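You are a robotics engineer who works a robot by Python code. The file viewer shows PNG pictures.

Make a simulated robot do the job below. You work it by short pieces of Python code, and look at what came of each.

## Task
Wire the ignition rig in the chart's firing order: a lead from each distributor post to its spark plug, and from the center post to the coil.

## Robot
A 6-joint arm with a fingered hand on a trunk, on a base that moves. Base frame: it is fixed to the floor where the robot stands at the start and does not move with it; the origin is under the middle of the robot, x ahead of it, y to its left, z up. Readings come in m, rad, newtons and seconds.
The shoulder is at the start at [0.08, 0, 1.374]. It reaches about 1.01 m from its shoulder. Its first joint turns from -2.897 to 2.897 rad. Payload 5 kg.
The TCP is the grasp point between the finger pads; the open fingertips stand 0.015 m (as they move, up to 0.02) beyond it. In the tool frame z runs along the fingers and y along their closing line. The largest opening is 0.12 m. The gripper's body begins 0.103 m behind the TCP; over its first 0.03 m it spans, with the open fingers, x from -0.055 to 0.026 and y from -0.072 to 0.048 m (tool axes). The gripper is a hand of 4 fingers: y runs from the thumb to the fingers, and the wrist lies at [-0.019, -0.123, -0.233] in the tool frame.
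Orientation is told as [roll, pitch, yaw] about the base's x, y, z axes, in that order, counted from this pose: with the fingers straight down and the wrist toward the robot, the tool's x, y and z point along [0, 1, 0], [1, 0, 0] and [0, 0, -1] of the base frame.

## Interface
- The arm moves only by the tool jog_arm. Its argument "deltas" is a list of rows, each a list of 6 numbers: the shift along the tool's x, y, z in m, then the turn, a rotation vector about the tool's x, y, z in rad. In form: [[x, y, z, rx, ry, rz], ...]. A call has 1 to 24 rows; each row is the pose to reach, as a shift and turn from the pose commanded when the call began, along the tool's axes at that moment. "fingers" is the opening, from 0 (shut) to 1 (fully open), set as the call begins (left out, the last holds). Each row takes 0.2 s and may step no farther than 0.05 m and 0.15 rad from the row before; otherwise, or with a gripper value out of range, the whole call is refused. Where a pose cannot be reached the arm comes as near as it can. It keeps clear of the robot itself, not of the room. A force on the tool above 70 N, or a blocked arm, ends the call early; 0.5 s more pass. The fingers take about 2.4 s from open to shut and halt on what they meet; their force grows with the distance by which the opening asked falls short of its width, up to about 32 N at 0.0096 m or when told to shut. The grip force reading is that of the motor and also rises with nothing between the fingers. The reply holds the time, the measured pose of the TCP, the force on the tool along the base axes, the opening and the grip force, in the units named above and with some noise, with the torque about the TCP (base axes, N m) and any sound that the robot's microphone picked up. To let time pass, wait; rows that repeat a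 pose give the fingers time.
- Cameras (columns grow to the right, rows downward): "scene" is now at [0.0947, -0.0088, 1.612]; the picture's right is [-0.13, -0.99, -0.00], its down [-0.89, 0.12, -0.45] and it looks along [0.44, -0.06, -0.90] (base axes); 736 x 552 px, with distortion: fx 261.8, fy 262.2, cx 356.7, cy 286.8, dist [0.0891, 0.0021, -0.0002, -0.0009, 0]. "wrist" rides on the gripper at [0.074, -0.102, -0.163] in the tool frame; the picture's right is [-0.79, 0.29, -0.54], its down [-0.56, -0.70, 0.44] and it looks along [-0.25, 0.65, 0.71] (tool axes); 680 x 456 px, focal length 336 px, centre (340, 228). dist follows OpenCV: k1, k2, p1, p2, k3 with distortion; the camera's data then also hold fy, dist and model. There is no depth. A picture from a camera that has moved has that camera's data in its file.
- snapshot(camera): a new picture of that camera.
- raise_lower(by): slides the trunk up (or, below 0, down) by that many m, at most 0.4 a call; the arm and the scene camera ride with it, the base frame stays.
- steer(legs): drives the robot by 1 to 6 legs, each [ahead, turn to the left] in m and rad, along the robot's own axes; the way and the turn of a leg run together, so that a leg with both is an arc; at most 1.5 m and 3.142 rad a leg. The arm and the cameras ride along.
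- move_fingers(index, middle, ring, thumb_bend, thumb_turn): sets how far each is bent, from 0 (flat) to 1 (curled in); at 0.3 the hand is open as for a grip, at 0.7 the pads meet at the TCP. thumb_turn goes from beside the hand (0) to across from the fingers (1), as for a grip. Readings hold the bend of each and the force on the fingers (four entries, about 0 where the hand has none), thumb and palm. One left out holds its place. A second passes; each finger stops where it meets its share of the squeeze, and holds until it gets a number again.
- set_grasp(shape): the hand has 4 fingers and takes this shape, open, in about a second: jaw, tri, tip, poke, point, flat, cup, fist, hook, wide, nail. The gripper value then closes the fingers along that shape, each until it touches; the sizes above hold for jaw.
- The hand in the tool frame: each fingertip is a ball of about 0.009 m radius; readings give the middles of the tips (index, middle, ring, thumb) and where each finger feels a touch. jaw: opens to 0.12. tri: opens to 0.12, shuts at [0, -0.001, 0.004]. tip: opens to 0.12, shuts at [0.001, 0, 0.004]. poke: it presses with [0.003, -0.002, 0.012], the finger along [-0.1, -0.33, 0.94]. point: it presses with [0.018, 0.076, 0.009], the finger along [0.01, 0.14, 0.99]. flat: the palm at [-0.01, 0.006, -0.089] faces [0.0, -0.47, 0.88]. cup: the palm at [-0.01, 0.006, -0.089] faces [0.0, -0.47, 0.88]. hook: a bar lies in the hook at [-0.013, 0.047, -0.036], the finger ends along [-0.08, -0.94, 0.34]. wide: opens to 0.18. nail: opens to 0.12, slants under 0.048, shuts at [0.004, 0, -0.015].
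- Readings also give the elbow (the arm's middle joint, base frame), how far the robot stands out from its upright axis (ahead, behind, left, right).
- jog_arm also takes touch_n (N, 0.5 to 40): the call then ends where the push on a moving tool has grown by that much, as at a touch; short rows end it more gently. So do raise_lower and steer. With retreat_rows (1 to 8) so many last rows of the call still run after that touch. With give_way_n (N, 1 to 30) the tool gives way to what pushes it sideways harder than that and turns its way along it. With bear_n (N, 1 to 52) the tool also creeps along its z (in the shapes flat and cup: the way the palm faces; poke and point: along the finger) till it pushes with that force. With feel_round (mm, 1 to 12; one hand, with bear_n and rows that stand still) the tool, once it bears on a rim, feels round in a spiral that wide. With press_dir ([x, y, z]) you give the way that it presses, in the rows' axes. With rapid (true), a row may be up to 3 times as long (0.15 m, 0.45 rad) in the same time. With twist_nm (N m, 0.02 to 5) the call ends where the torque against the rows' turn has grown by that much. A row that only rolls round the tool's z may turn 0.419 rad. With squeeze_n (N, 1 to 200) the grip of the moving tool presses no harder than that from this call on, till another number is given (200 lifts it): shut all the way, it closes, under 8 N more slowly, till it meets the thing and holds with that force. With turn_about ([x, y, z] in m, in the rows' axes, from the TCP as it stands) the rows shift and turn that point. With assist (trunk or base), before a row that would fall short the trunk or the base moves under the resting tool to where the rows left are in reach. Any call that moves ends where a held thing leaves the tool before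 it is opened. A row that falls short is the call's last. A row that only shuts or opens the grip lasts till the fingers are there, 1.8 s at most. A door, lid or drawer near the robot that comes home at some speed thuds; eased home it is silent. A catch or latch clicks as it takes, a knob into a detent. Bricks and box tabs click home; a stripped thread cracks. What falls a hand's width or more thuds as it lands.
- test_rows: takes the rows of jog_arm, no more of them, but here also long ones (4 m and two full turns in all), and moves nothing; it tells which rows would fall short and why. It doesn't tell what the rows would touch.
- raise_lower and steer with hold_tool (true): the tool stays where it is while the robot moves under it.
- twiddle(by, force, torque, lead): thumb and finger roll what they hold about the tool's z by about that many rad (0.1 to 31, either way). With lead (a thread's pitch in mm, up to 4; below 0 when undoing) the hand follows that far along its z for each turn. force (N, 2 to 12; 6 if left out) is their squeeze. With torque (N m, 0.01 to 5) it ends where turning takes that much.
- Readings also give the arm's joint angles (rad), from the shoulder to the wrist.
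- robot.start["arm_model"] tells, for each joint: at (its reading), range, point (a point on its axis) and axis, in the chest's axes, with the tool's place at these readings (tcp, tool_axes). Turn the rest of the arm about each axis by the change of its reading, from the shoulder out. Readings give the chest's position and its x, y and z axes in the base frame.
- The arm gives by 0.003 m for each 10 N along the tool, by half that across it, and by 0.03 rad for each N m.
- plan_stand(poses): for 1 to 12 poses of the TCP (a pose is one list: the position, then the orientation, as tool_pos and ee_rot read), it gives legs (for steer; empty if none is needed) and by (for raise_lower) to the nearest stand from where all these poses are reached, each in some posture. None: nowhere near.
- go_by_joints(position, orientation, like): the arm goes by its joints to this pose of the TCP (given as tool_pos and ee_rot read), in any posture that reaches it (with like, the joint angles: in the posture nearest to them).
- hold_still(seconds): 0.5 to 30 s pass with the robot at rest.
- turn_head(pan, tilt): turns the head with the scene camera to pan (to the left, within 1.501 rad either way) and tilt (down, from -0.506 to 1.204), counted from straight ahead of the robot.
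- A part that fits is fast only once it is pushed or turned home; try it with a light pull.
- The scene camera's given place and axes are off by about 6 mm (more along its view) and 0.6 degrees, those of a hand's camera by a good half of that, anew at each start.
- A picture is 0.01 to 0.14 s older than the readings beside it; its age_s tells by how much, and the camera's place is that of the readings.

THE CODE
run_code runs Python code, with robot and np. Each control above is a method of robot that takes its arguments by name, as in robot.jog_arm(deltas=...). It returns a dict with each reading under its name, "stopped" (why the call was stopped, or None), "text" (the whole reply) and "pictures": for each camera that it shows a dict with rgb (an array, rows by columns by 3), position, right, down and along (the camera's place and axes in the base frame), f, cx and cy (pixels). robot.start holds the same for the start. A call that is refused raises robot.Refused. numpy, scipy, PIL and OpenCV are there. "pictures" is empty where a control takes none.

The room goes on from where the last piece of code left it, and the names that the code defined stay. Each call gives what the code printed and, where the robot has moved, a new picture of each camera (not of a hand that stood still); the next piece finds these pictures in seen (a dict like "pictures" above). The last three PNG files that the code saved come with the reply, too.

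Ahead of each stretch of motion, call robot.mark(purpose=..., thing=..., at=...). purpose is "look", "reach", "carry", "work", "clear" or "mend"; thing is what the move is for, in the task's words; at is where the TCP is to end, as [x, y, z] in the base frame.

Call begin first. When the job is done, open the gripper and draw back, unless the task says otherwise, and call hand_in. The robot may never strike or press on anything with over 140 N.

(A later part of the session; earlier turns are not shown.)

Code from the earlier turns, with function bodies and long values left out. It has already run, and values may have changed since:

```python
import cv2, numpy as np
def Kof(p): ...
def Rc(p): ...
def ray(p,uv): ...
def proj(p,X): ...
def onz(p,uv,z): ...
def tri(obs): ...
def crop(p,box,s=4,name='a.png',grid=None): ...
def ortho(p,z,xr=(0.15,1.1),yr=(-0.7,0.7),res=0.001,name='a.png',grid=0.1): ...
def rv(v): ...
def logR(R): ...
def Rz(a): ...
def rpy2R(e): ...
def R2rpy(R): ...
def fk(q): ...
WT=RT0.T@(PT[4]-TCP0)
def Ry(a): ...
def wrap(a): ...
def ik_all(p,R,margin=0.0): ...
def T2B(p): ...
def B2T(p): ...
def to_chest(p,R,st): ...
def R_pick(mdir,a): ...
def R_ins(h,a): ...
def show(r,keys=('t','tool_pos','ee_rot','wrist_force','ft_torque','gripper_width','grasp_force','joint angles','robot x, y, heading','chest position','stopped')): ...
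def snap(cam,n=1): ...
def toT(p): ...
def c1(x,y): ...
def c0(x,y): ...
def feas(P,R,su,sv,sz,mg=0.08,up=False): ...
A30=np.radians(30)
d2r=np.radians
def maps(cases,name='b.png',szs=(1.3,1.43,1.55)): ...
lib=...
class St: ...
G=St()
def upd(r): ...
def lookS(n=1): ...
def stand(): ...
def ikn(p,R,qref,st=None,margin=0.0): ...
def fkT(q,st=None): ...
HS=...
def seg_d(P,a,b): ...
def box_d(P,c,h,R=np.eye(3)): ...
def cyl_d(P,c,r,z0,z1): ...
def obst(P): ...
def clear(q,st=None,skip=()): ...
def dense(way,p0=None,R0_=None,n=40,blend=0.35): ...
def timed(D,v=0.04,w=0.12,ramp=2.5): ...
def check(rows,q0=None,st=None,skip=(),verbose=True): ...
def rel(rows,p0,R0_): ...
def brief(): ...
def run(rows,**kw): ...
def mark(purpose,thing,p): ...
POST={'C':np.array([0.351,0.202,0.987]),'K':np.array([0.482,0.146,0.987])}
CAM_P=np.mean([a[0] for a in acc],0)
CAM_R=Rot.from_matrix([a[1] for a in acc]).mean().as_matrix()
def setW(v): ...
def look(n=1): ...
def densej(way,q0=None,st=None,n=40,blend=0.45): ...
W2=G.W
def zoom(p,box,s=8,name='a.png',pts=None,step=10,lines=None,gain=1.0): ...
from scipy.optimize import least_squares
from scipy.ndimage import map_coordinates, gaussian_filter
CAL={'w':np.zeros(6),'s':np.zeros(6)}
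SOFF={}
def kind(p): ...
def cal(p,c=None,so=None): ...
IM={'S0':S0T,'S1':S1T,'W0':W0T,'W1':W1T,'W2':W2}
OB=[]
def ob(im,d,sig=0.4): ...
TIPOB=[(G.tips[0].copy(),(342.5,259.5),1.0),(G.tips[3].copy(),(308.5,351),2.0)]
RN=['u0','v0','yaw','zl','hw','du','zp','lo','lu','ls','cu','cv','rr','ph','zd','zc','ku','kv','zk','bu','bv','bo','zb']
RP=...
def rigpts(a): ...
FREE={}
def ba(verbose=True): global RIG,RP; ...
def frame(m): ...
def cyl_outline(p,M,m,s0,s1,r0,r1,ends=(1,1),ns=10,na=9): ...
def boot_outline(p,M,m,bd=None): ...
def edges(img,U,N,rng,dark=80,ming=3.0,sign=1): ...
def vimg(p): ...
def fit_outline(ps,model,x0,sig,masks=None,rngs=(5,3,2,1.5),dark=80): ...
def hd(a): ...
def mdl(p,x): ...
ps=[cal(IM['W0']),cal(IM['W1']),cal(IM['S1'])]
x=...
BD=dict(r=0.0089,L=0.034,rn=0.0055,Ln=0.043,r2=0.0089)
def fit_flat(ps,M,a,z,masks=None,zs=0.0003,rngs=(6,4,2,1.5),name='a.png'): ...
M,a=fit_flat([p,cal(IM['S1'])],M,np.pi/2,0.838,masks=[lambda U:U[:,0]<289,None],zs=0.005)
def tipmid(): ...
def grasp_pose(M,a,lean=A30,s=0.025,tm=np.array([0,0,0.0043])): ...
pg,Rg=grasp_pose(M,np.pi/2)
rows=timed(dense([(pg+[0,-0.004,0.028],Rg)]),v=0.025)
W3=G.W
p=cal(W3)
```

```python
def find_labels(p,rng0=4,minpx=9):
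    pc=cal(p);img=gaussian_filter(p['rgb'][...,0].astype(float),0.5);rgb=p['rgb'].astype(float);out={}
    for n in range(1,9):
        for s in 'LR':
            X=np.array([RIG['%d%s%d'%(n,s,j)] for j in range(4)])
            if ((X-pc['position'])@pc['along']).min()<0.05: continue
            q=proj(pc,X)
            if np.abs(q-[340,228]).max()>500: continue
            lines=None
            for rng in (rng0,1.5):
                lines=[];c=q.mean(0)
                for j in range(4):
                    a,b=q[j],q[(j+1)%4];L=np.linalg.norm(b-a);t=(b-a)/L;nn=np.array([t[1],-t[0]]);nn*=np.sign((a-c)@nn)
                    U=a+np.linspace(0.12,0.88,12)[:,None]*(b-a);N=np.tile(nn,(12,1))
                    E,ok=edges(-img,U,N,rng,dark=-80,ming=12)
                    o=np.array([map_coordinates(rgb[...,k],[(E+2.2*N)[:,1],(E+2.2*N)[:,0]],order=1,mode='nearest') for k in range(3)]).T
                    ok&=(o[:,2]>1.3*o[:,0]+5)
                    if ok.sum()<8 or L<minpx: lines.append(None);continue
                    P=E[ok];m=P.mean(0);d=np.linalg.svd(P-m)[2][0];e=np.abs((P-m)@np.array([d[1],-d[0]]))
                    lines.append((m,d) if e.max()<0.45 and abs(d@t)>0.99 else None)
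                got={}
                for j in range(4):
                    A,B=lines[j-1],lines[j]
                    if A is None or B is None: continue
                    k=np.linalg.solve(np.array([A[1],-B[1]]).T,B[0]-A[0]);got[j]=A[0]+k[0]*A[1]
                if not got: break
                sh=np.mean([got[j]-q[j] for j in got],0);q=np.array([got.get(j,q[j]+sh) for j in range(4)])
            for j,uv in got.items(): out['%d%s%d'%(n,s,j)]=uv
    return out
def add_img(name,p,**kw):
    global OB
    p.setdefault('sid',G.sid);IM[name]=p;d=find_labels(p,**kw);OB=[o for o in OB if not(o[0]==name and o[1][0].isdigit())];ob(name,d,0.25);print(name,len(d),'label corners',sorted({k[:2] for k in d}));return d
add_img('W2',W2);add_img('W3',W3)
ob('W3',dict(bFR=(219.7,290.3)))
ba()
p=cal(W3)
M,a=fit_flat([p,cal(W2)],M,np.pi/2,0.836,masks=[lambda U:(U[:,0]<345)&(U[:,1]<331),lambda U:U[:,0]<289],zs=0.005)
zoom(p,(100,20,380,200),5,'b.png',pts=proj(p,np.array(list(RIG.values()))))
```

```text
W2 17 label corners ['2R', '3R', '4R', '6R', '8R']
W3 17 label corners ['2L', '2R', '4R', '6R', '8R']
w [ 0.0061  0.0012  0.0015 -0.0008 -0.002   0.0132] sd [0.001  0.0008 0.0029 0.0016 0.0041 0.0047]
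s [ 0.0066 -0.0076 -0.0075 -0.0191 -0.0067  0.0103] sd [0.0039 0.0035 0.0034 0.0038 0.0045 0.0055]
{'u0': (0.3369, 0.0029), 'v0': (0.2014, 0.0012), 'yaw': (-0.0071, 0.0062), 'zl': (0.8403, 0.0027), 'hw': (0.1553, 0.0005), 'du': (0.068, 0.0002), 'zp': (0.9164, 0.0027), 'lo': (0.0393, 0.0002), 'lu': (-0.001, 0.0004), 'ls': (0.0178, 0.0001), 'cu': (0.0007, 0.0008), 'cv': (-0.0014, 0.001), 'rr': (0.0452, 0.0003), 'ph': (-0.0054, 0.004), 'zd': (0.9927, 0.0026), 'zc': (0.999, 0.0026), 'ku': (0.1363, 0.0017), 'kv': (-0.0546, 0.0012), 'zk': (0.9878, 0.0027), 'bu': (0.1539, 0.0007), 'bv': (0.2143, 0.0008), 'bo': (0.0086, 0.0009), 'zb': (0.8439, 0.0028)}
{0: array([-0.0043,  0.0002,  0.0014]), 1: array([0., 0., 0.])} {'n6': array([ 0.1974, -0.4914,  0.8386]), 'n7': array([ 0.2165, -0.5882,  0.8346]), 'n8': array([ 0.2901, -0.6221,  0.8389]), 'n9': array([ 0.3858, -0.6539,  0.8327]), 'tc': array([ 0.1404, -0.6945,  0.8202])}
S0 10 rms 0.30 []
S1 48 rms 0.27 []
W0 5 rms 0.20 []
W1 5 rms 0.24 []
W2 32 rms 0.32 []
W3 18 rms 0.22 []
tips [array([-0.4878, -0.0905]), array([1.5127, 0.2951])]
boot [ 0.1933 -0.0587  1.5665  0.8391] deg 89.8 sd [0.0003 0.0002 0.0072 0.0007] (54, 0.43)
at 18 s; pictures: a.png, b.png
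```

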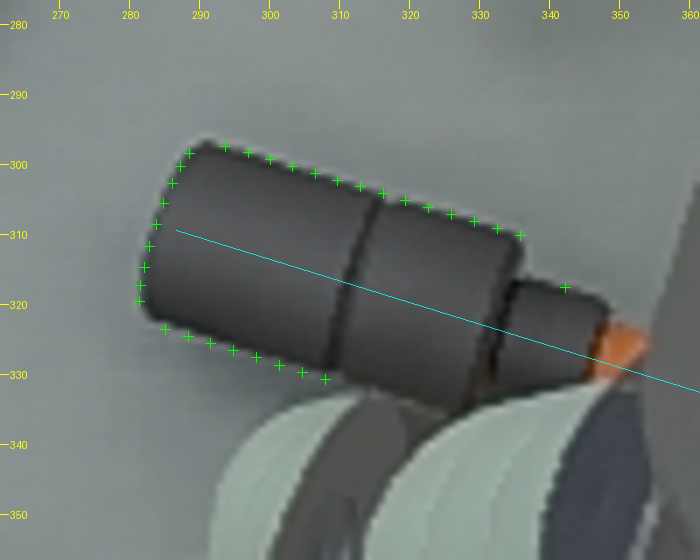

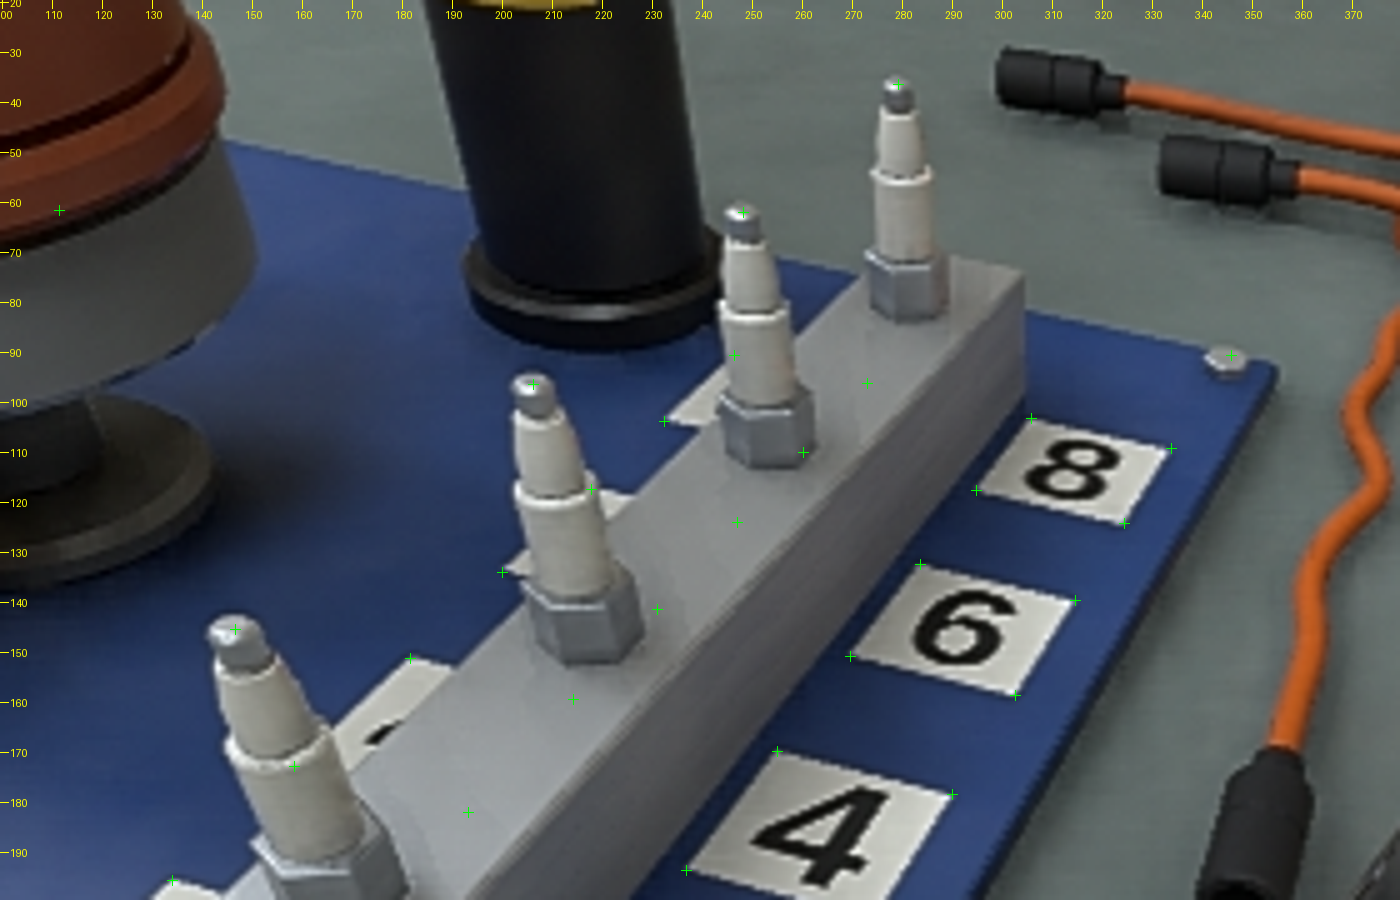

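```python
pg,Rg=grasp_pose(M,np.pi/2,s=0.025);print(pg,G.p)
top=pg+[0,0,0.009]
rows=timed(dense([(top,Rg)]),v=0.005,ramp=1)+[(top-[0,0,0.0015*k],Rg) for k in range(1,10)]
r=run(rows,touch_n=2.5);print(r['text']);print(G.p+G.tips@G.R.T)
```

```text
[ 0.1933 -0.0859  0.8428] [ 0.195  -0.0888  0.8683]
t 21.3 p [ 0.1915 -0.0855  0.8387] F [-0.5 -0.1  0.3] w 0.0453 grip 0.1 stop None {}
t: 21.3
tool_pos: [0.2055, -0.0417, 0.8387]
ee_rot: [0.525, 0.001, 0.22]
wrist_force: [-0.5, -0.2, 0.3]
ft_torque: [0.0, -0.03, -0.03]
gripper_width: 0.0453
grasp_force: 0.1
shape: tip
bend: [0.54, 0.93, 0.95, 0.55, 1.0]
finger forces: [0.1, 0.0, 0.1, 0.1, 0.1, 0.1]
fingertips: [[0.0005, 0.0321, 0.0049], [-0.0118, -0.0041, -0.0556], [-0.0332, -0.0074, -0.065], [-0.0007, -0.0331, 0.0037]]
joint angles: [0.803, -0.08, 0.0, 1.96, 0.794, -1.66, -0.457]
elbow: [-0.1611, -0.0132, 0.9641]
joints allow a turn about the tool's z of: [1.396, -0.873]
trunk travel left (down, up): [-0.653, 0.187]
robot x, y, heading: [-0.2466, -0.0305, 0.22]
stands out: [0.501, 0.296, 0.338, 0.338]
chest position: [-0.247, -0.0261, 1.373]
chest axes: [[0.9761, 0.2172, 0.0], [-0.2172, 0.9761, 0.0], [0.0, 0.0, 1.0]]
head pan, tilt: [0.098, 1.0]
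[[ 0.2236 -0.0826  0.8347]
 [ 0.1874 -0.1236  0.8809]
 [ 0.1841 -0.1468  0.8783]
 [ 0.1584 -0.0843  0.8352]]
at 21 s; pictures: scene, wrist
```

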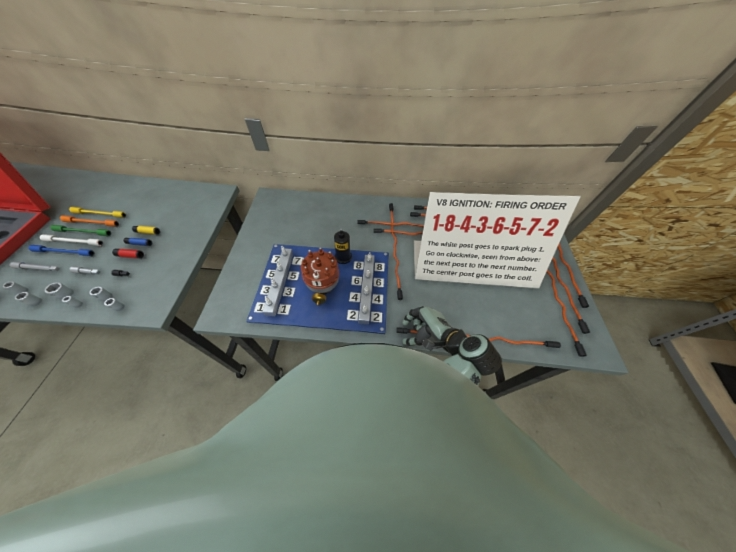

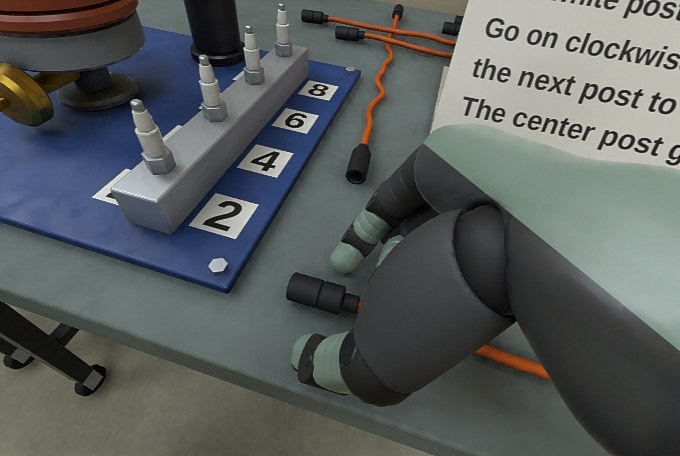

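```python
look(2);W4=G.W;add_img('W4',W4,rng0=5)
p0=G.p.copy();p0[0]=pg[0]
rows=[(p0-[0,0,0.0012*k],Rg) for k in range(1,9)]
r=run(rows,touch_n=2.5);print(r['finger forces'],r['tool_pos'],r['ft_torque']);print(G.p+G.tips@G.R.T)
```

```text
W4 17 label corners ['2L', '2R', '4R', '6R', '8R']
t 22.8 p [ 0.1937 -0.086   0.8352] F [0.3 0.1 1.8] w 0.0459 grip 0.0 stop stopped in row 5: the force on the tool changed by as much as was asked; the commanded pose now lies on the row's line, as far along as the tool got {'touch': [None, None, None, [-0.0079, -0.0354, 0.0136]]}
[0.1, 0.0, 0.0, 0.0, 0.8, 0.1] [0.2078, -0.0417, 0.8352] [-0.02, -0.01, 0.02]
[[ 0.2258 -0.0832  0.8314]
 [ 0.1893 -0.1241  0.8774]
 [ 0.186  -0.1473  0.8748]
 [ 0.1606 -0.0838  0.8329]]
at 23 s; pictures: scene, wrist
```

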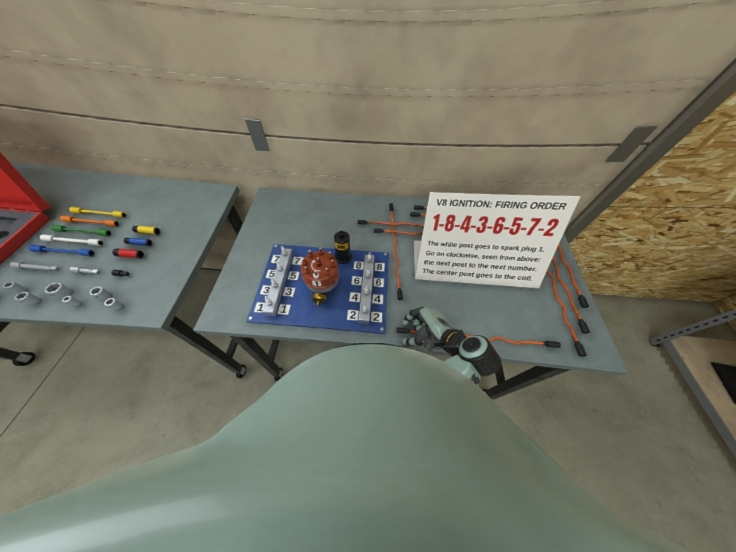

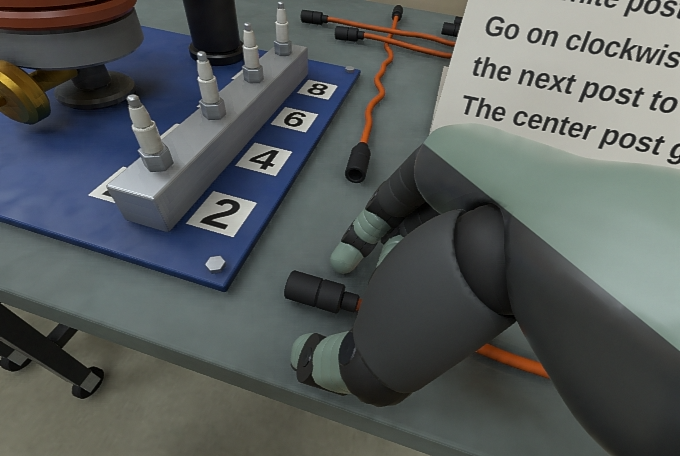

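```python
look(2);W5=G.W;add_img('W5',W5,rng0=5)
ZT=0.820
ba()
p=cal(W5)
BD.update(r=0.0085,r2=0.0085,rn=0.0052,L=0.033,Ln=0.042)
ps=[cal(IM[k]) for k in ('W5','W3','W2')];ms=[lambda U:(U[:,0]<355),lambda U:(U[:,0]<345)&(U[:,1]<331),lambda U:U[:,0]<289]
x,sd,dat,q=fit_outline(ps,mdl,[M[0],M[1],a,0.835,0.0085,0.0085,0.033,0.0052,0.042],[.005,.005,.2,.008,.002,.002,.003,.002,.004],ms);print(x,sd,q)
zoom(p,(270,220,400,390),6,'a.png',pts=np.r_[mdl(p,x)[0],proj(p,G.p+G.tips@G.R.T)],gain=1.5)
```

```text
W5 17 label corners ['2L', '2R', '4R', '6R', '8R']
w [ 0.0024  0.0019  0.0103 -0.0023  0.0185  0.025 ] sd [0.0013 0.0009 0.0049 0.0014 0.006  0.0065]
s [-0.0017 -0.0049 -0.0056 -0.0102  0.0021  0.0285] sd [0.0037 0.0034 0.0049 0.0036 0.0046 0.0078]
{'u0': (0.3541, 0.0043), 'v0': (0.2054, 0.0015), 'yaw': (-0.0287, 0.0089), 'zl': (0.8263, 0.0042), 'hw': (0.1581, 0.0004), 'du': (0.0699, 0.0002), 'zp': (0.9042, 0.0042), 'lo': (0.0402, 0.0001), 'lu': (-0.0003, 0.0004), 'ls': (0.0182, 0.0001), 'cu': (-0.0002, 0.0008), 'cv': (-0.0013, 0.001), 'rr': (0.0459, 0.0002), 'ph': (-0.0043, 0.0039), 'zd': (0.9815, 0.0041), 'zc': (0.9879, 0.0041), 'ku': (0.1385, 0.0017), 'kv': (-0.0551, 0.0012), 'zk': (0.977, 0.0042), 'bu': (0.1575, 0.0007), 'bv': (0.2184, 0.0006), 'bo': (0.009, 0.0009), 'zb': (0.8308, 0.0043)}
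{0: array([-0.0029, -0.0004,  0.0005]), 1: array([0., 0., 0.])} {'n6': array([ 0.2102, -0.4981,  0.8279]), 'n7': array([ 0.2272, -0.5958,  0.8263]), 'n8': array([ 0.2998, -0.631 ,  0.833 ]), 'n9': array([ 0.3941, -0.6642,  0.8299]), 'tc': array([ 0.149 , -0.7011,  0.8115])}
S0 10 rms 0.30 []
S1 48 rms 0.24 []
W0 5 rms 0.15 []
W1 5 rms 0.18 []
W2 32 rms 0.24 []
W3 18 rms 0.76 []
W4 17 rms 0.20 []
W5 17 rms 1.12 [('2L3', array([-2.2, -0.5])), ('2R0', array([-1.7, -0.6])), ('2R1', array([-1.7, -0.7])), ('2R2', array([-2.1, -0.7])), ('2R3', array([-2.1, -0.6])), ('4R1', array([-1.5, -0.4])), ('4R2', array([-1.7, -0.4])), ('4R3', array([-1.7, -0.3]))]
tips [array([-1.2233, -0.3686]), array([1.6511, 2.7815])]
[ 0.202  -0.057   1.5509  0.8251  0.009   0.0091  0.033   0.0056  0.042 ] [0.0004 0.0002 0.0042 0.0007 0.0001 0.0001 0.003  0.0001 0.004 ] (98, 0.81)
at 23 s; pictures: a.png
```

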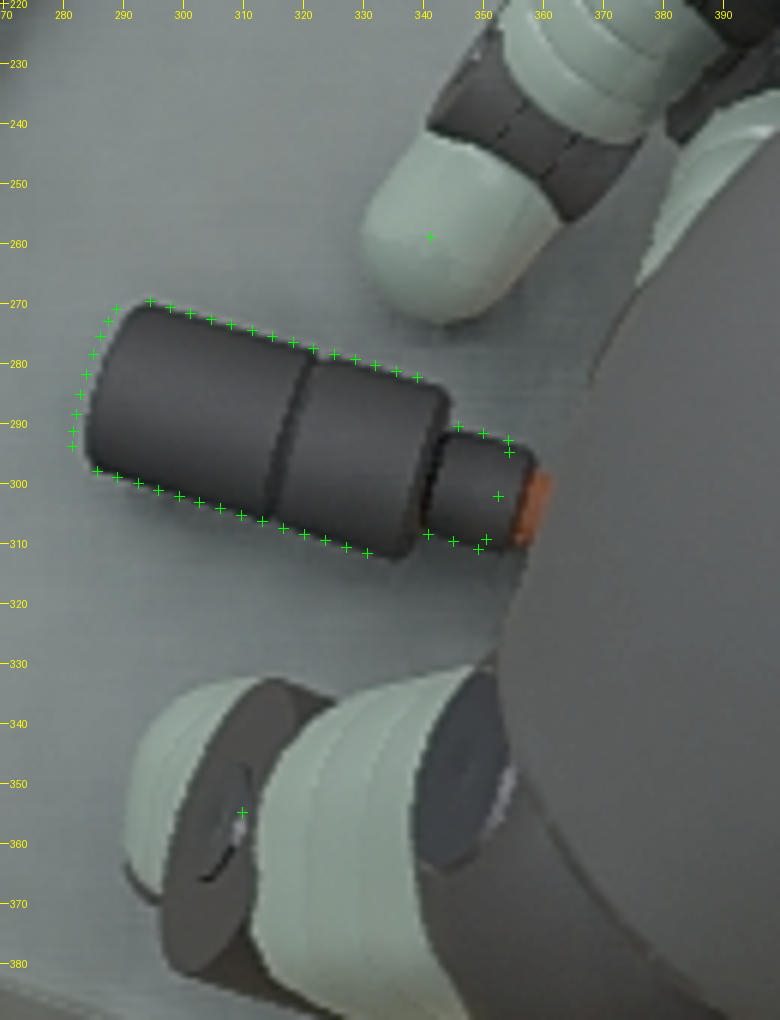

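```python
def cal(p,c=None,so=None,nu=None):
    c=CAL[kind(p)] if c is None else c
    R=Rc(p);pos=p['position']+R@c[:3];R=R@rv(c[3:])
    nu=p.get('nu') if nu is None else nu
    if nu is not None:
        o=p['tp']+p['tR']@WT;Rn=rv(nu[3:]);pos=Rn@(pos-o)+o+nu[:3];R=Rn@R
    so=SOFF.get(p.get('sid'),None) if so is None else so
    if so is not None:
        o=np.array([0.35,0.2,0]);Rs=Rz(so[2]);pos=Rs@(pos-o)+o+[so[0],so[1],0];R=Rs@R
    q=dict(p);q['position']=pos;q['right'],q['down'],q['along']=R.T;return q
for k in ('W0','W1'):
    P=IM[k];P['tR']=Rc(P)@CAM_R.T;P['tp']=P['position']-P['tR']@CAM_P
NUS=np.array([.001]*3+[.003]*3)
PRI={'zl':(0.8265,0.002),'lu':(0,0.0003),'cu':(0,0.0005),'cv':(0,0.0005),'ph':(0,0.003)}
ZFREE={'n6':(0.830,0.002),'n7':(0.830,0.002),'n8':(0.830,0.002),'n9':(0.830,0.002),'tc':(0.82,0.003)}
def ba(verbose=True):
    global RP,RIG
    rk=rigpts(RP);fn=sorted({o[1] for o in OB if o[1] not in rk})
    for k in fn:
        if k not in FREE: FREE[k]=tri([(cal(IM[o[0]]),o[2]) for o in OB if o[1]==k])[0]
    sids=sorted({IM[o[0]]['sid'] for o in OB}-{1})
    ims=sorted({o[0] for o in OB});grp={i:[o for o in OB if o[0]==i] for i in ims};wi=[i for i in ims if kind(IM[i])=='w']
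    UV={i:np.array([o[2] for o in grp[i]]) for i in ims};SG={i:np.array([o[3] for o in grp[i]])[:,None] for i in ims}
    x0=np.r_[CAL['w'],CAL['s'],[RP[k] for k in RN],np.ravel([SOFF.get(s,np.zeros(3)) for s in sids]),np.ravel([FREE[k] for k in fn]),np.ravel([IM[i].get('nu',np.zeros(6)) for i in wi])]
    def un(x):
        a=dict(zip(RN,x[12:12+len(RN)]));j=12+len(RN);so={s:x[j+3*i:j+3*i+3] for i,s in enumerate(sids)};so[1]=np.zeros(3);j+=3*len(sids)
        fr={k:x[j+3*i:j+3*i+3] for i,k in enumerate(fn)};j+=3*len(fn)
        return {'w':x[:6],'s':x[6:12]},a,so,fr,{k:x[j+6*i:j+6*i+6] for i,k in enumerate(wi)}
    def res(x,det=False):
        c,a,so,fr,nu=un(x);P=rigpts(a);P.update(fr);out=[];D={}
        for i in ims:
            p=cal(IM[i],c[kind(IM[i])],so[IM[i]['sid']],nu.get(i));g=grp[i]
            e=proj(p,np.array([P[o[1]] for o in g]))-UV[i];D[i]=(g,e);out.append((e/SG[i]).ravel())
        pc=camtool(c['w'])
        et=[(proj(pc,t)[0]-uv)/s for t,uv,s in TIPOB];out+=et
        if det: return D,et
        out+=[c['w']/np.array([.004]*3+[.006]*3),c['s']/np.array([.006,.006,.009]+[.01]*3)]+[so[s]/np.array([.004,.004,.005]) for s in sids]+[nu[i]/NUS for i in wi]
        out+=[[(a[k]-m)/s for k,(m,s) in PRI.items()],[(fr[k][2]-m)/s for k,(m,s) in ZFREE.items() if k in fr]]
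        return np.concatenate(out)
    s=least_squares(res,x0,loss='soft_l1',f_scale=2.0,x_scale=0.001,max_nfev=30)
    c,a,so,fr,nu=un(s.x);CAL.update(c);RP=a;SOFF.update(so);FREE.update(fr);RIG=rigpts(RP)
    for i in wi: IM[i]['nu']=nu[i]
    for k in POST: POST[k]=RIG[k]
    sd=np.sqrt(np.diag(np.linalg.pinv(s.jac.T@s.jac)))
    if verbose:
        print('w',CAL['w'],'sd',sd[:6]);print('s',CAL['s'],'sd',sd[6:12]);print({k:(round(float(RP[k]),4),round(float(e),4)) for k,e in zip(RN,sd[12:])});print(SOFF)
        D,et=res(s.x,True)
        for i,(g,e) in D.items(): print(i,len(g),'rms %.2f'%np.sqrt((e**2).mean()),(nu[i]*1000).round(1) if i in nu else '',[(o[1],x.round(1)) for o,x in zip(g,e) if np.linalg.norm(x)>1.5])
        print('tips',et)
def camtool(c=None): return cal(dict(position=CAM_P,right=CAM_R[:,0],down=CAM_R[:,1],along=CAM_R[:,2],f=335.6,cx=340.,cy=228.),c)
TIPOB[1]=(TIPOB[1][0],(311,354),3.0)
ba()
def raw(p): return cal(p,so=np.zeros(3),nu=np.zeros(6))   # as the arm readings see it
p=raw(W5)
x,sd,dat,q=fit_outline([p],mdl,[0.195,-0.058,np.pi/2,0.829,0.0088,0.0088,0.033,0.0055,0.042],[.005,.005,.2,.0003,.002,.002,.003,.002,.004],[lambda U:(U[:,0]<359)]);print(x,sd,q)
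print(G.p+G.tips@G.R.T)
zoom(p,(270,220,400,390),6,'a.png',pts=np.r_[mdl(p,x)[0],proj(p,G.p+G.tips@G.R.T)],gain=1.5)
```

```text
w [ 0.0044  0.0016  0.0072 -0.0016  0.0024  0.0014] sd [0.0009 0.0007 0.0025 0.0017 0.0035 0.0039]
s [ 0.0017 -0.0004 -0.0105 -0.0099 -0.0065  0.0033] sd [0.003  0.0032 0.0062 0.0033 0.0034 0.0044]
{'u0': (0.3435, 0.0026), 'v0': (0.209, 0.0027), 'yaw': (0.0006, 0.005), 'zl': (0.828, 0.0019), 'hw': (0.1578, 0.0012), 'du': (0.07, 0.0006), 'zp': (0.9067, 0.0019), 'lo': (0.0401, 0.0003), 'lu': (0.0002, 0.0002), 'ls': (0.0182, 0.0002), 'cu': (0.0002, 0.0004), 'cv': (-0.0001, 0.0004), 'rr': (0.0458, 0.0004), 'ph': (-0.0011, 0.0024), 'zd': (0.983, 0.0019), 'zc': (0.9894, 0.0019), 'ku': (0.1384, 0.0019), 'kv': (-0.0545, 0.0012), 'zk': (0.979, 0.0021), 'bu': (0.158, 0.0014), 'bv': (0.218, 0.0018), 'bo': (0.0097, 0.0008), 'zb': (0.8319, 0.0022)}
{0: array([ 0.0006,  0.0006, -0.0009]), 1: array([0., 0., 0.])}
S0 10 rms 0.30  []
S1 48 rms 0.24  []
W0 5 rms 0.18 [-0.1  0.  -0.1  0.1  0.5 -0.3] []
W1 5 rms 0.26 [ 0.1 -0.   0.1 -0.2 -0.6  0.4] []
W2 32 rms 0.17 [ 0.2  0.6  0.1 -0.2 -1.  -0.2] []
W3 18 rms 0.09 [-0.3 -0.8 -0.4 -0.1  1.1 -0.5] []
W4 17 rms 0.07 [ 0.1 -0.5 -0.1 -0.8  0.   0.5] []
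W5 17 rms 0.06 [-0.   0.8 -0.   1.   0.8 -0.1] []
tips [array([ 0.254 , -0.1292]), array([-0.0695,  0.0684])]
[ 0.1983 -0.0587  1.5793  0.829   0.0088  0.0089  0.033   0.0054  0.0441] [0.0002 0.0001 0.0044 0.0003 0.0001 0.0001 0.003  0.0001 0.0009] (44, 0.32)
[[ 0.2257 -0.085   0.8312]
 [ 0.1893 -0.1259  0.8773]
 [ 0.186  -0.1491  0.8747]
 [ 0.1605 -0.0856  0.8329]]
at 23 s; pictures: a.png
```

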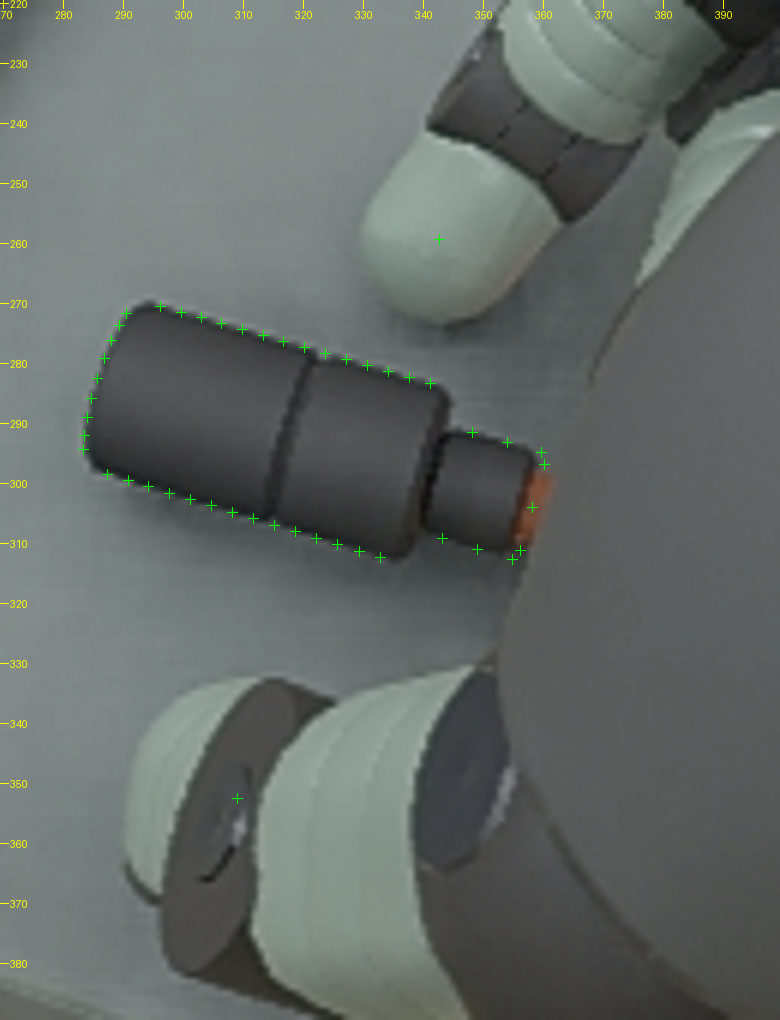

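```python
for i in range(4):
    look();d=find_labels(dict(G.W,sid=1));print(G.p,G.W['age_s'],d.get('2R2'))
p0=G.p.copy();p1=p0+[0.004,0.0008,0.0005]
rows=[(p0+(p1-p0)*k,Rg) for k in (0.5,1,1,1,1,1,1)]
r=run(rows,fingers=0.0,squeeze_n=20);print(r['text']);print(G.p+G.tips@G.R.T)
look(2);W6=G.W;p=raw(W6)
zoom(p,(270,220,400,390),6,'a.png',pts=np.r_[proj(p,G.p+G.tips@G.R.T)],gain=1.5)
```

```text
[ 0.1936 -0.0879  0.8351] 0.032 [232.8054 236.9532]
[ 0.1936 -0.0879  0.8351] 0.032 [232.7963 236.9555]
[ 0.1936 -0.0879  0.8351] 0.032 [232.8013 236.9502]
[ 0.1936 -0.0879  0.8351] 0.032 [232.8003 236.9545]
t 24.7 p [ 0.1964 -0.085   0.8367] F [-0.4 -0.   0. ] w 0.013 grip 16.6 stop None {'touch': [[0.0015, 0.0075, 0.0042], None, None, [-0.0007, -0.0099, 0.0058]]}
t: 24.7
tool_pos: [0.2102, -0.0401, 0.8367]
ee_rot: [0.525, -0.006, 0.219]
wrist_force: [-0.4, -0.1, 0.0]
mean force: [-0.25, -0.01, 0.79]
ft_torque: [0.02, 0.02, 0.01]
gripper_width: 0.013
grasp_force: 16.6
shape: tip
bend: [0.66, 0.93, 0.95, 0.65, 1.0]
finger forces: [3.9, 0.0, 0.0, 0.0, 4.3, 0.1]
fingertips: [[0.0024, 0.015, 0.0051], [-0.0118, -0.0041, -0.0556], [-0.0328, -0.0079, -0.0656], [0.0003, -0.017, 0.0038]]
touch: [[0.0015, 0.0075, 0.0042], -, -, [-0.0007, -0.0099, 0.0058]]
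joint angles: [0.798, -0.077, 0.0, 1.946, 0.798, -1.642, -0.464]
elbow: [-0.1639, -0.0138, 0.9637]
joints allow a turn about the tool's z of: [1.396, -0.873]
trunk travel left (down, up): [-0.653, 0.187]
robot x, y, heading: [-0.2466, -0.0305, 0.22]
stands out: [0.494, 0.296, 0.338, 0.338]
chest position: [-0.2472, -0.0261, 1.373]
chest axes: [[0.9761, 0.2172, 0.0001], [-0.2172, 0.9761, 0.0], [-0.0001, -0.0001, 1.0]]
head pan, tilt: [0.098, 1.0]
[[ 0.2114 -0.0804  0.8336]
 [ 0.192  -0.1231  0.8789]
 [ 0.1882 -0.1462  0.877 ]
 [ 0.1794 -0.0828  0.8335]]
at 25 s; pictures: scene, wrist, a.png
```

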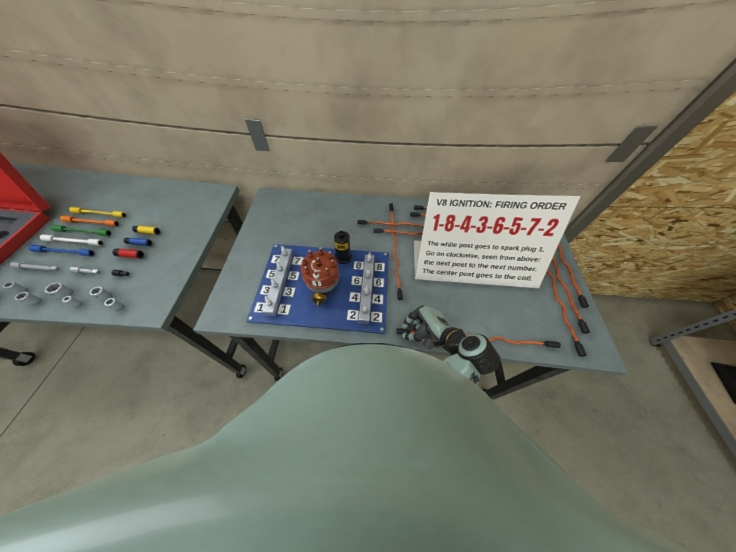

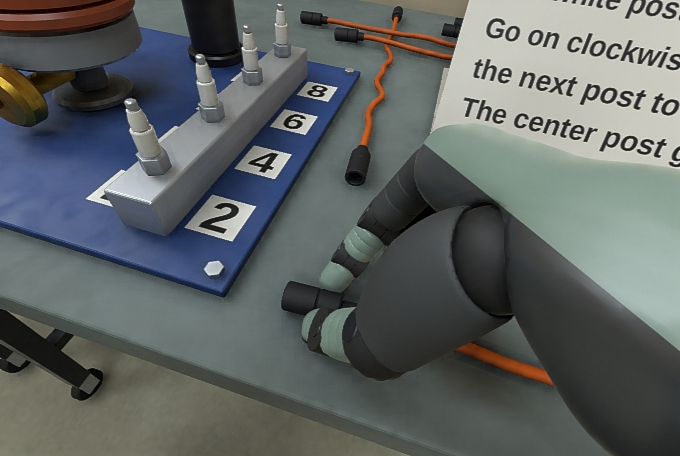

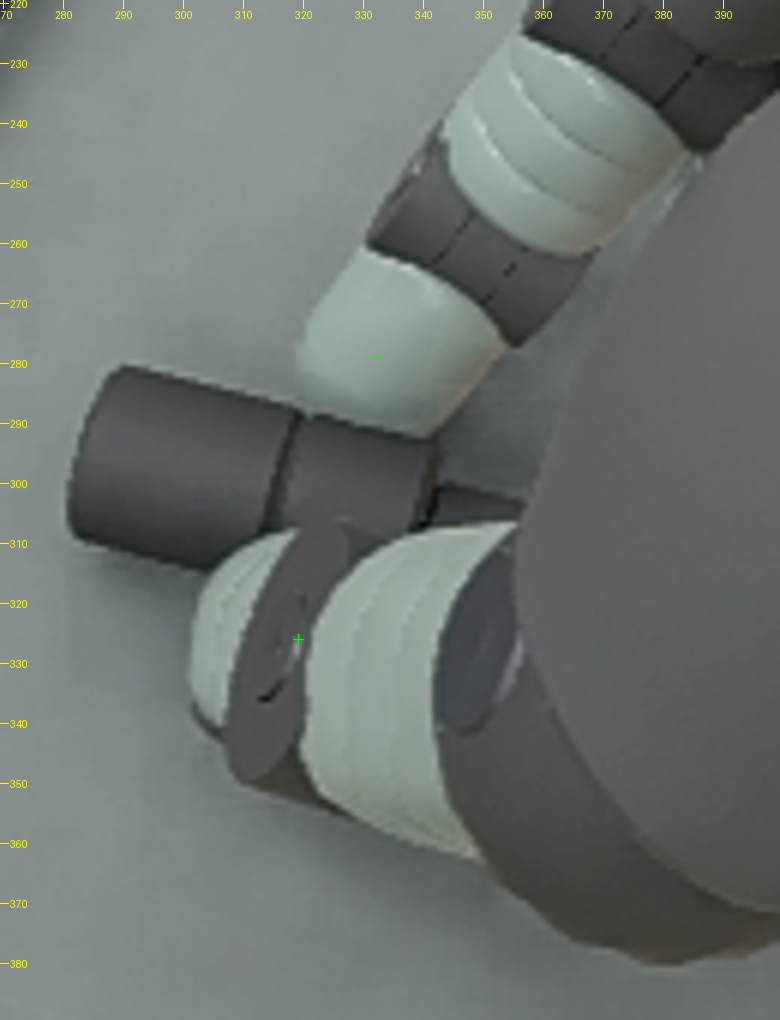

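```python
import sys
src=lib.split('def obst(P):')[1].split('def clear')[0]
exec('def obst(P):'+src.replace('(0.4805,-0.331,0.9675),(0.003,0.211,0.15),Ry(np.arctan2(0.145,0.255))','(0.487,-0.337,0.952),(0.003,0.215,0.153),Ry(np.arctan2(0.15,0.265))').replace('(0.35,0.355,ZT+0.015),(0.14,0.018,0.018)',"(RP['u0'],RP['v0']+RP['hw'],ZT+0.019),(0.14,0.018,0.019)").replace('(0.35,0.047,ZT+0.015),(0.14,0.018,0.018)',"(RP['u0'],RP['v0']-RP['hw'],ZT+0.019),(0.14,0.018,0.019)"))
HS=[h if h[0]!='cam' else ('cam',(0.077,-0.108,-0.17),0.025) for h in HS]
print(POST)
for nm in ('P8','P6'):
  for h in (-15,0,15,30,45):
    R=R_ins(d2r(h),A30);p=POST[nm]+[0,0,0.006];q=ikn(p,R,G.q)
    print(nm,h,None if q is None else (q.round(2),clear(q,skip=(nm,))))
Ri=R_ins(d2r(10),A30)
rows=timed(densej([(G.p+[0,0,0.07],Rg),(POST['P6']+[-0.02,-0.03,0.09],Ri)]));c=check(rows)
print(np.array([np.r_[p,R@[0.866,0,0.5]] for p,R in rows]).round(3));print(np.array(c['qs']).round(2))
```

```text
{'C': array([0.3437, 0.2088, 0.9894]), 'K': array([0.4819, 0.1546, 0.979 ]), 'D0': array([0.2978, 0.2088, 0.983 ]), 'D1': array([0.3112, 0.2412, 0.983 ]), 'D2': array([0.3436, 0.2547, 0.983 ]), 'D3': array([0.376 , 0.2413, 0.983 ]), 'D4': array([0.3895, 0.2089, 0.983 ]), 'D5': array([0.3762, 0.1765, 0.983 ]), 'D6': array([0.3438, 0.163 , 0.983 ]), 'D7': array([0.3113, 0.1764, 0.983 ]), 'P1': array([0.2384, 0.3667, 0.9067]), 'P2': array([0.2386, 0.0511, 0.9067]), 'P3': array([0.3084, 0.3668, 0.9067]), 'P4': array([0.3086, 0.0511, 0.9067]), 'P5': array([0.3784, 0.3668, 0.9067]), 'P6': array([0.3786, 0.0512, 0.9067]), 'P7': array([0.4484, 0.3668, 0.9067]), 'P8': array([0.4486, 0.0512, 0.9067])}
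P8 -15 (array([ 0.11,  0.07,  1.84,  0.66, -0.93, -1.92]), (0.021, 'thumb', 'P6'))
P8 0 (array([ 0.23,  0.15,  1.74,  0.94, -1.18, -2.22]), (0.029, 'idx', 'P6'))
P8 15 (array([ 0.3 ,  0.27,  1.57,  1.09, -1.43, -2.44]), (0.019, 'idx', 'P6'))
P8 30 (array([ 0.34,  0.42,  1.35,  1.17, -1.66, -2.63]), (0.016, 'idx', 'P6'))
P8 45 (array([ 0.34,  0.59,  1.06,  1.17, -1.85, -2.84]), (0.011, 'idx', 'P6'))
P6 -15 (array([ 0.14, -0.1 ,  2.02,  0.68, -0.96, -1.93]), (0.021, 'thumb', 'P4'))
P6 0 (array([ 0.28, -0.01,  1.93,  0.95, -1.23, -2.22]), (0.029, 'idx', 'P4'))
P6 15 (array([ 0.35,  0.11,  1.79,  1.11, -1.5 , -2.41]), (0.019, 'idx', 'P4'))
P6 30 (array([ 0.39,  0.25,  1.6 ,  1.19, -1.73, -2.57]), (0.016, 'idx', 'P4'))
P6 45 (array([ 0.38,  0.4 ,  1.38,  1.21, -1.94, -2.73]), (0.011, 'idx', 'P4'))
rows 23 clear (0.029, 'curl', 'table', 0) joint margin 0.23 max step 0.10 end q [ 0.42  0.12  2.04  1.09 -1.6  -2.17]
[[ 0.197 -0.085  0.844  0.001  1.     0.003]
 [ 0.198 -0.085  0.868 -0.     1.     0.004]
 [ 0.2   -0.083  0.902 -0.037  0.999 -0.023]
 [ 0.206 -0.08   0.908 -0.118  0.99  -0.082]
 [ 0.212 -0.077  0.91  -0.192  0.971 -0.144]
 [ 0.22  -0.074  0.912 -0.26   0.943 -0.209]
 [ 0.227 -0.071  0.914 -0.32   0.906 -0.277]
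 [ 0.235 -0.068  0.916 -0.37   0.862 -0.347]
 [ 0.243 -0.064  0.919 -0.411  0.81  -0.417]
 [ 0.252 -0.06   0.922 -0.442  0.753 -0.488]
 [ 0.261 -0.056  0.926 -0.461  0.691 -0.557]
 [ 0.27  -0.051  0.93  -0.469  0.625 -0.624]
 [ 0.279 -0.046  0.934 -0.465  0.556 -0.689]
 [ 0.289 -0.04   0.939 -0.45   0.485 -0.75 ]
 [ 0.298 -0.034  0.945 -0.424  0.414 -0.806]
 [ 0.308 -0.028  0.951 -0.387  0.343 -0.856]
 [ 0.317 -0.021  0.958 -0.339  0.274 -0.9  ]
 [ 0.327 -0.013  0.965 -0.282  0.208 -0.937]
 [ 0.336 -0.004  0.973 -0.216  0.145 -0.966]
 [ 0.345  0.005  0.981 -0.142  0.087 -0.986]
 [ 0.352  0.014  0.99  -0.066  0.037 -0.997]
 [ 0.357  0.02   0.995 -0.016  0.008 -1.   ]
 [ 0.359  0.021  0.997  0.    -0.001 -1.   ]]
[[ 0.8  -0.07  1.96  0.8  -1.66 -0.45]
 [ 0.8  -0.05  2.02  0.81 -1.71 -0.39]
 [ 0.79 -0.02  2.09  0.82 -1.78 -0.36]
 [ 0.77 -0.01  2.1   0.83 -1.78 -0.44]
 [ 0.75 -0.01  2.1   0.85 -1.77 -0.54]
 [ 0.73  0.    2.1   0.86 -1.76 -0.63]
 [ 0.71  0.01  2.09  0.88 -1.75 -0.73]
 [ 0.69  0.02  2.09  0.89 -1.74 -0.82]
 [ 0.67  0.02  2.08  0.91 -1.73 -0.92]
 [ 0.65  0.03  2.08  0.92 -1.72 -1.02]
 [ 0.63  0.04  2.08  0.93 -1.71 -1.11]
 [ 0.61  0.05  2.07  0.95 -1.7  -1.21]
 [ 0.59  0.06  2.07  0.96 -1.69 -1.31]
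 [ 0.58  0.06  2.07  0.98 -1.68 -1.41]
 [ 0.56  0.07  2.06  0.99 -1.67 -1.5 ]
 [ 0.54  0.08  2.06  1.01 -1.66 -1.6 ]
 [ 0.52  0.09  2.05  1.02 -1.65 -1.7 ]
 [ 0.5   0.09  2.05  1.04 -1.64 -1.8 ]
 [ 0.48  0.1   2.05  1.05 -1.63 -1.9 ]
 [ 0.46  0.11  2.04  1.06 -1.62 -2.  ]
 [ 0.44  0.12  2.04  1.08 -1.61 -2.09]
 [ 0.43  0.12  2.04  1.09 -1.6  -2.15]
 [ 0.42  0.12  2.04  1.09 -1.6  -2.17]]
at 25 s; pictures: none, as the robot has not moved
```

```python
mark('carry','first lead to spark plug 6',POST['P6'])
Ri=R_ins(d2r(10),A30)
rows=timed(densej([(G.p+[0,0,0.08],Rg),(POST['P6']+[-0.0,-0.012,0.075],Ri)]),w=0.135);c=check(rows)
r=run(rows);print(G.tips)
look(2);W7=G.W;add_img('W7',W7,rng0=5);p=raw(W7)
zoom(p,(180,180,420,400),5,'a.png',pts=np.r_[proj(p,G.p+G.tips@G.R.T),proj(p,np.array(list(POST.values())))],gain=1.5)
lookS(2);zoom(G.S,(290,210,590,400),4.5,'b.png',step=50)
```

```text
rows 21 clear (0.029, 'curl', 'table', 0) joint margin 0.21 max step 0.12 end q [ 0.36  0.13  1.98  1.06 -1.53 -2.19]
t 26.7 p [ 0.2276 -0.0697  0.9175] F [-0.8  0.2 -0.6] w 0.0009 grip 0.0 stop stopped in row 8: the held thing left the tool; the commanded pose is now the measured one {'heard': 'thud'}
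[[ 0.0035  0.0093  0.0058]
 [-0.0105 -0.0051 -0.0546]
 [-0.0325 -0.0079 -0.0644]
 [-0.0005 -0.0111  0.0028]]
W7 17 label corners ['1R', '2L', '2R', '4R', '6R', '8R']
at 27 s; pictures: scene, wrist, a.png, b.png
```

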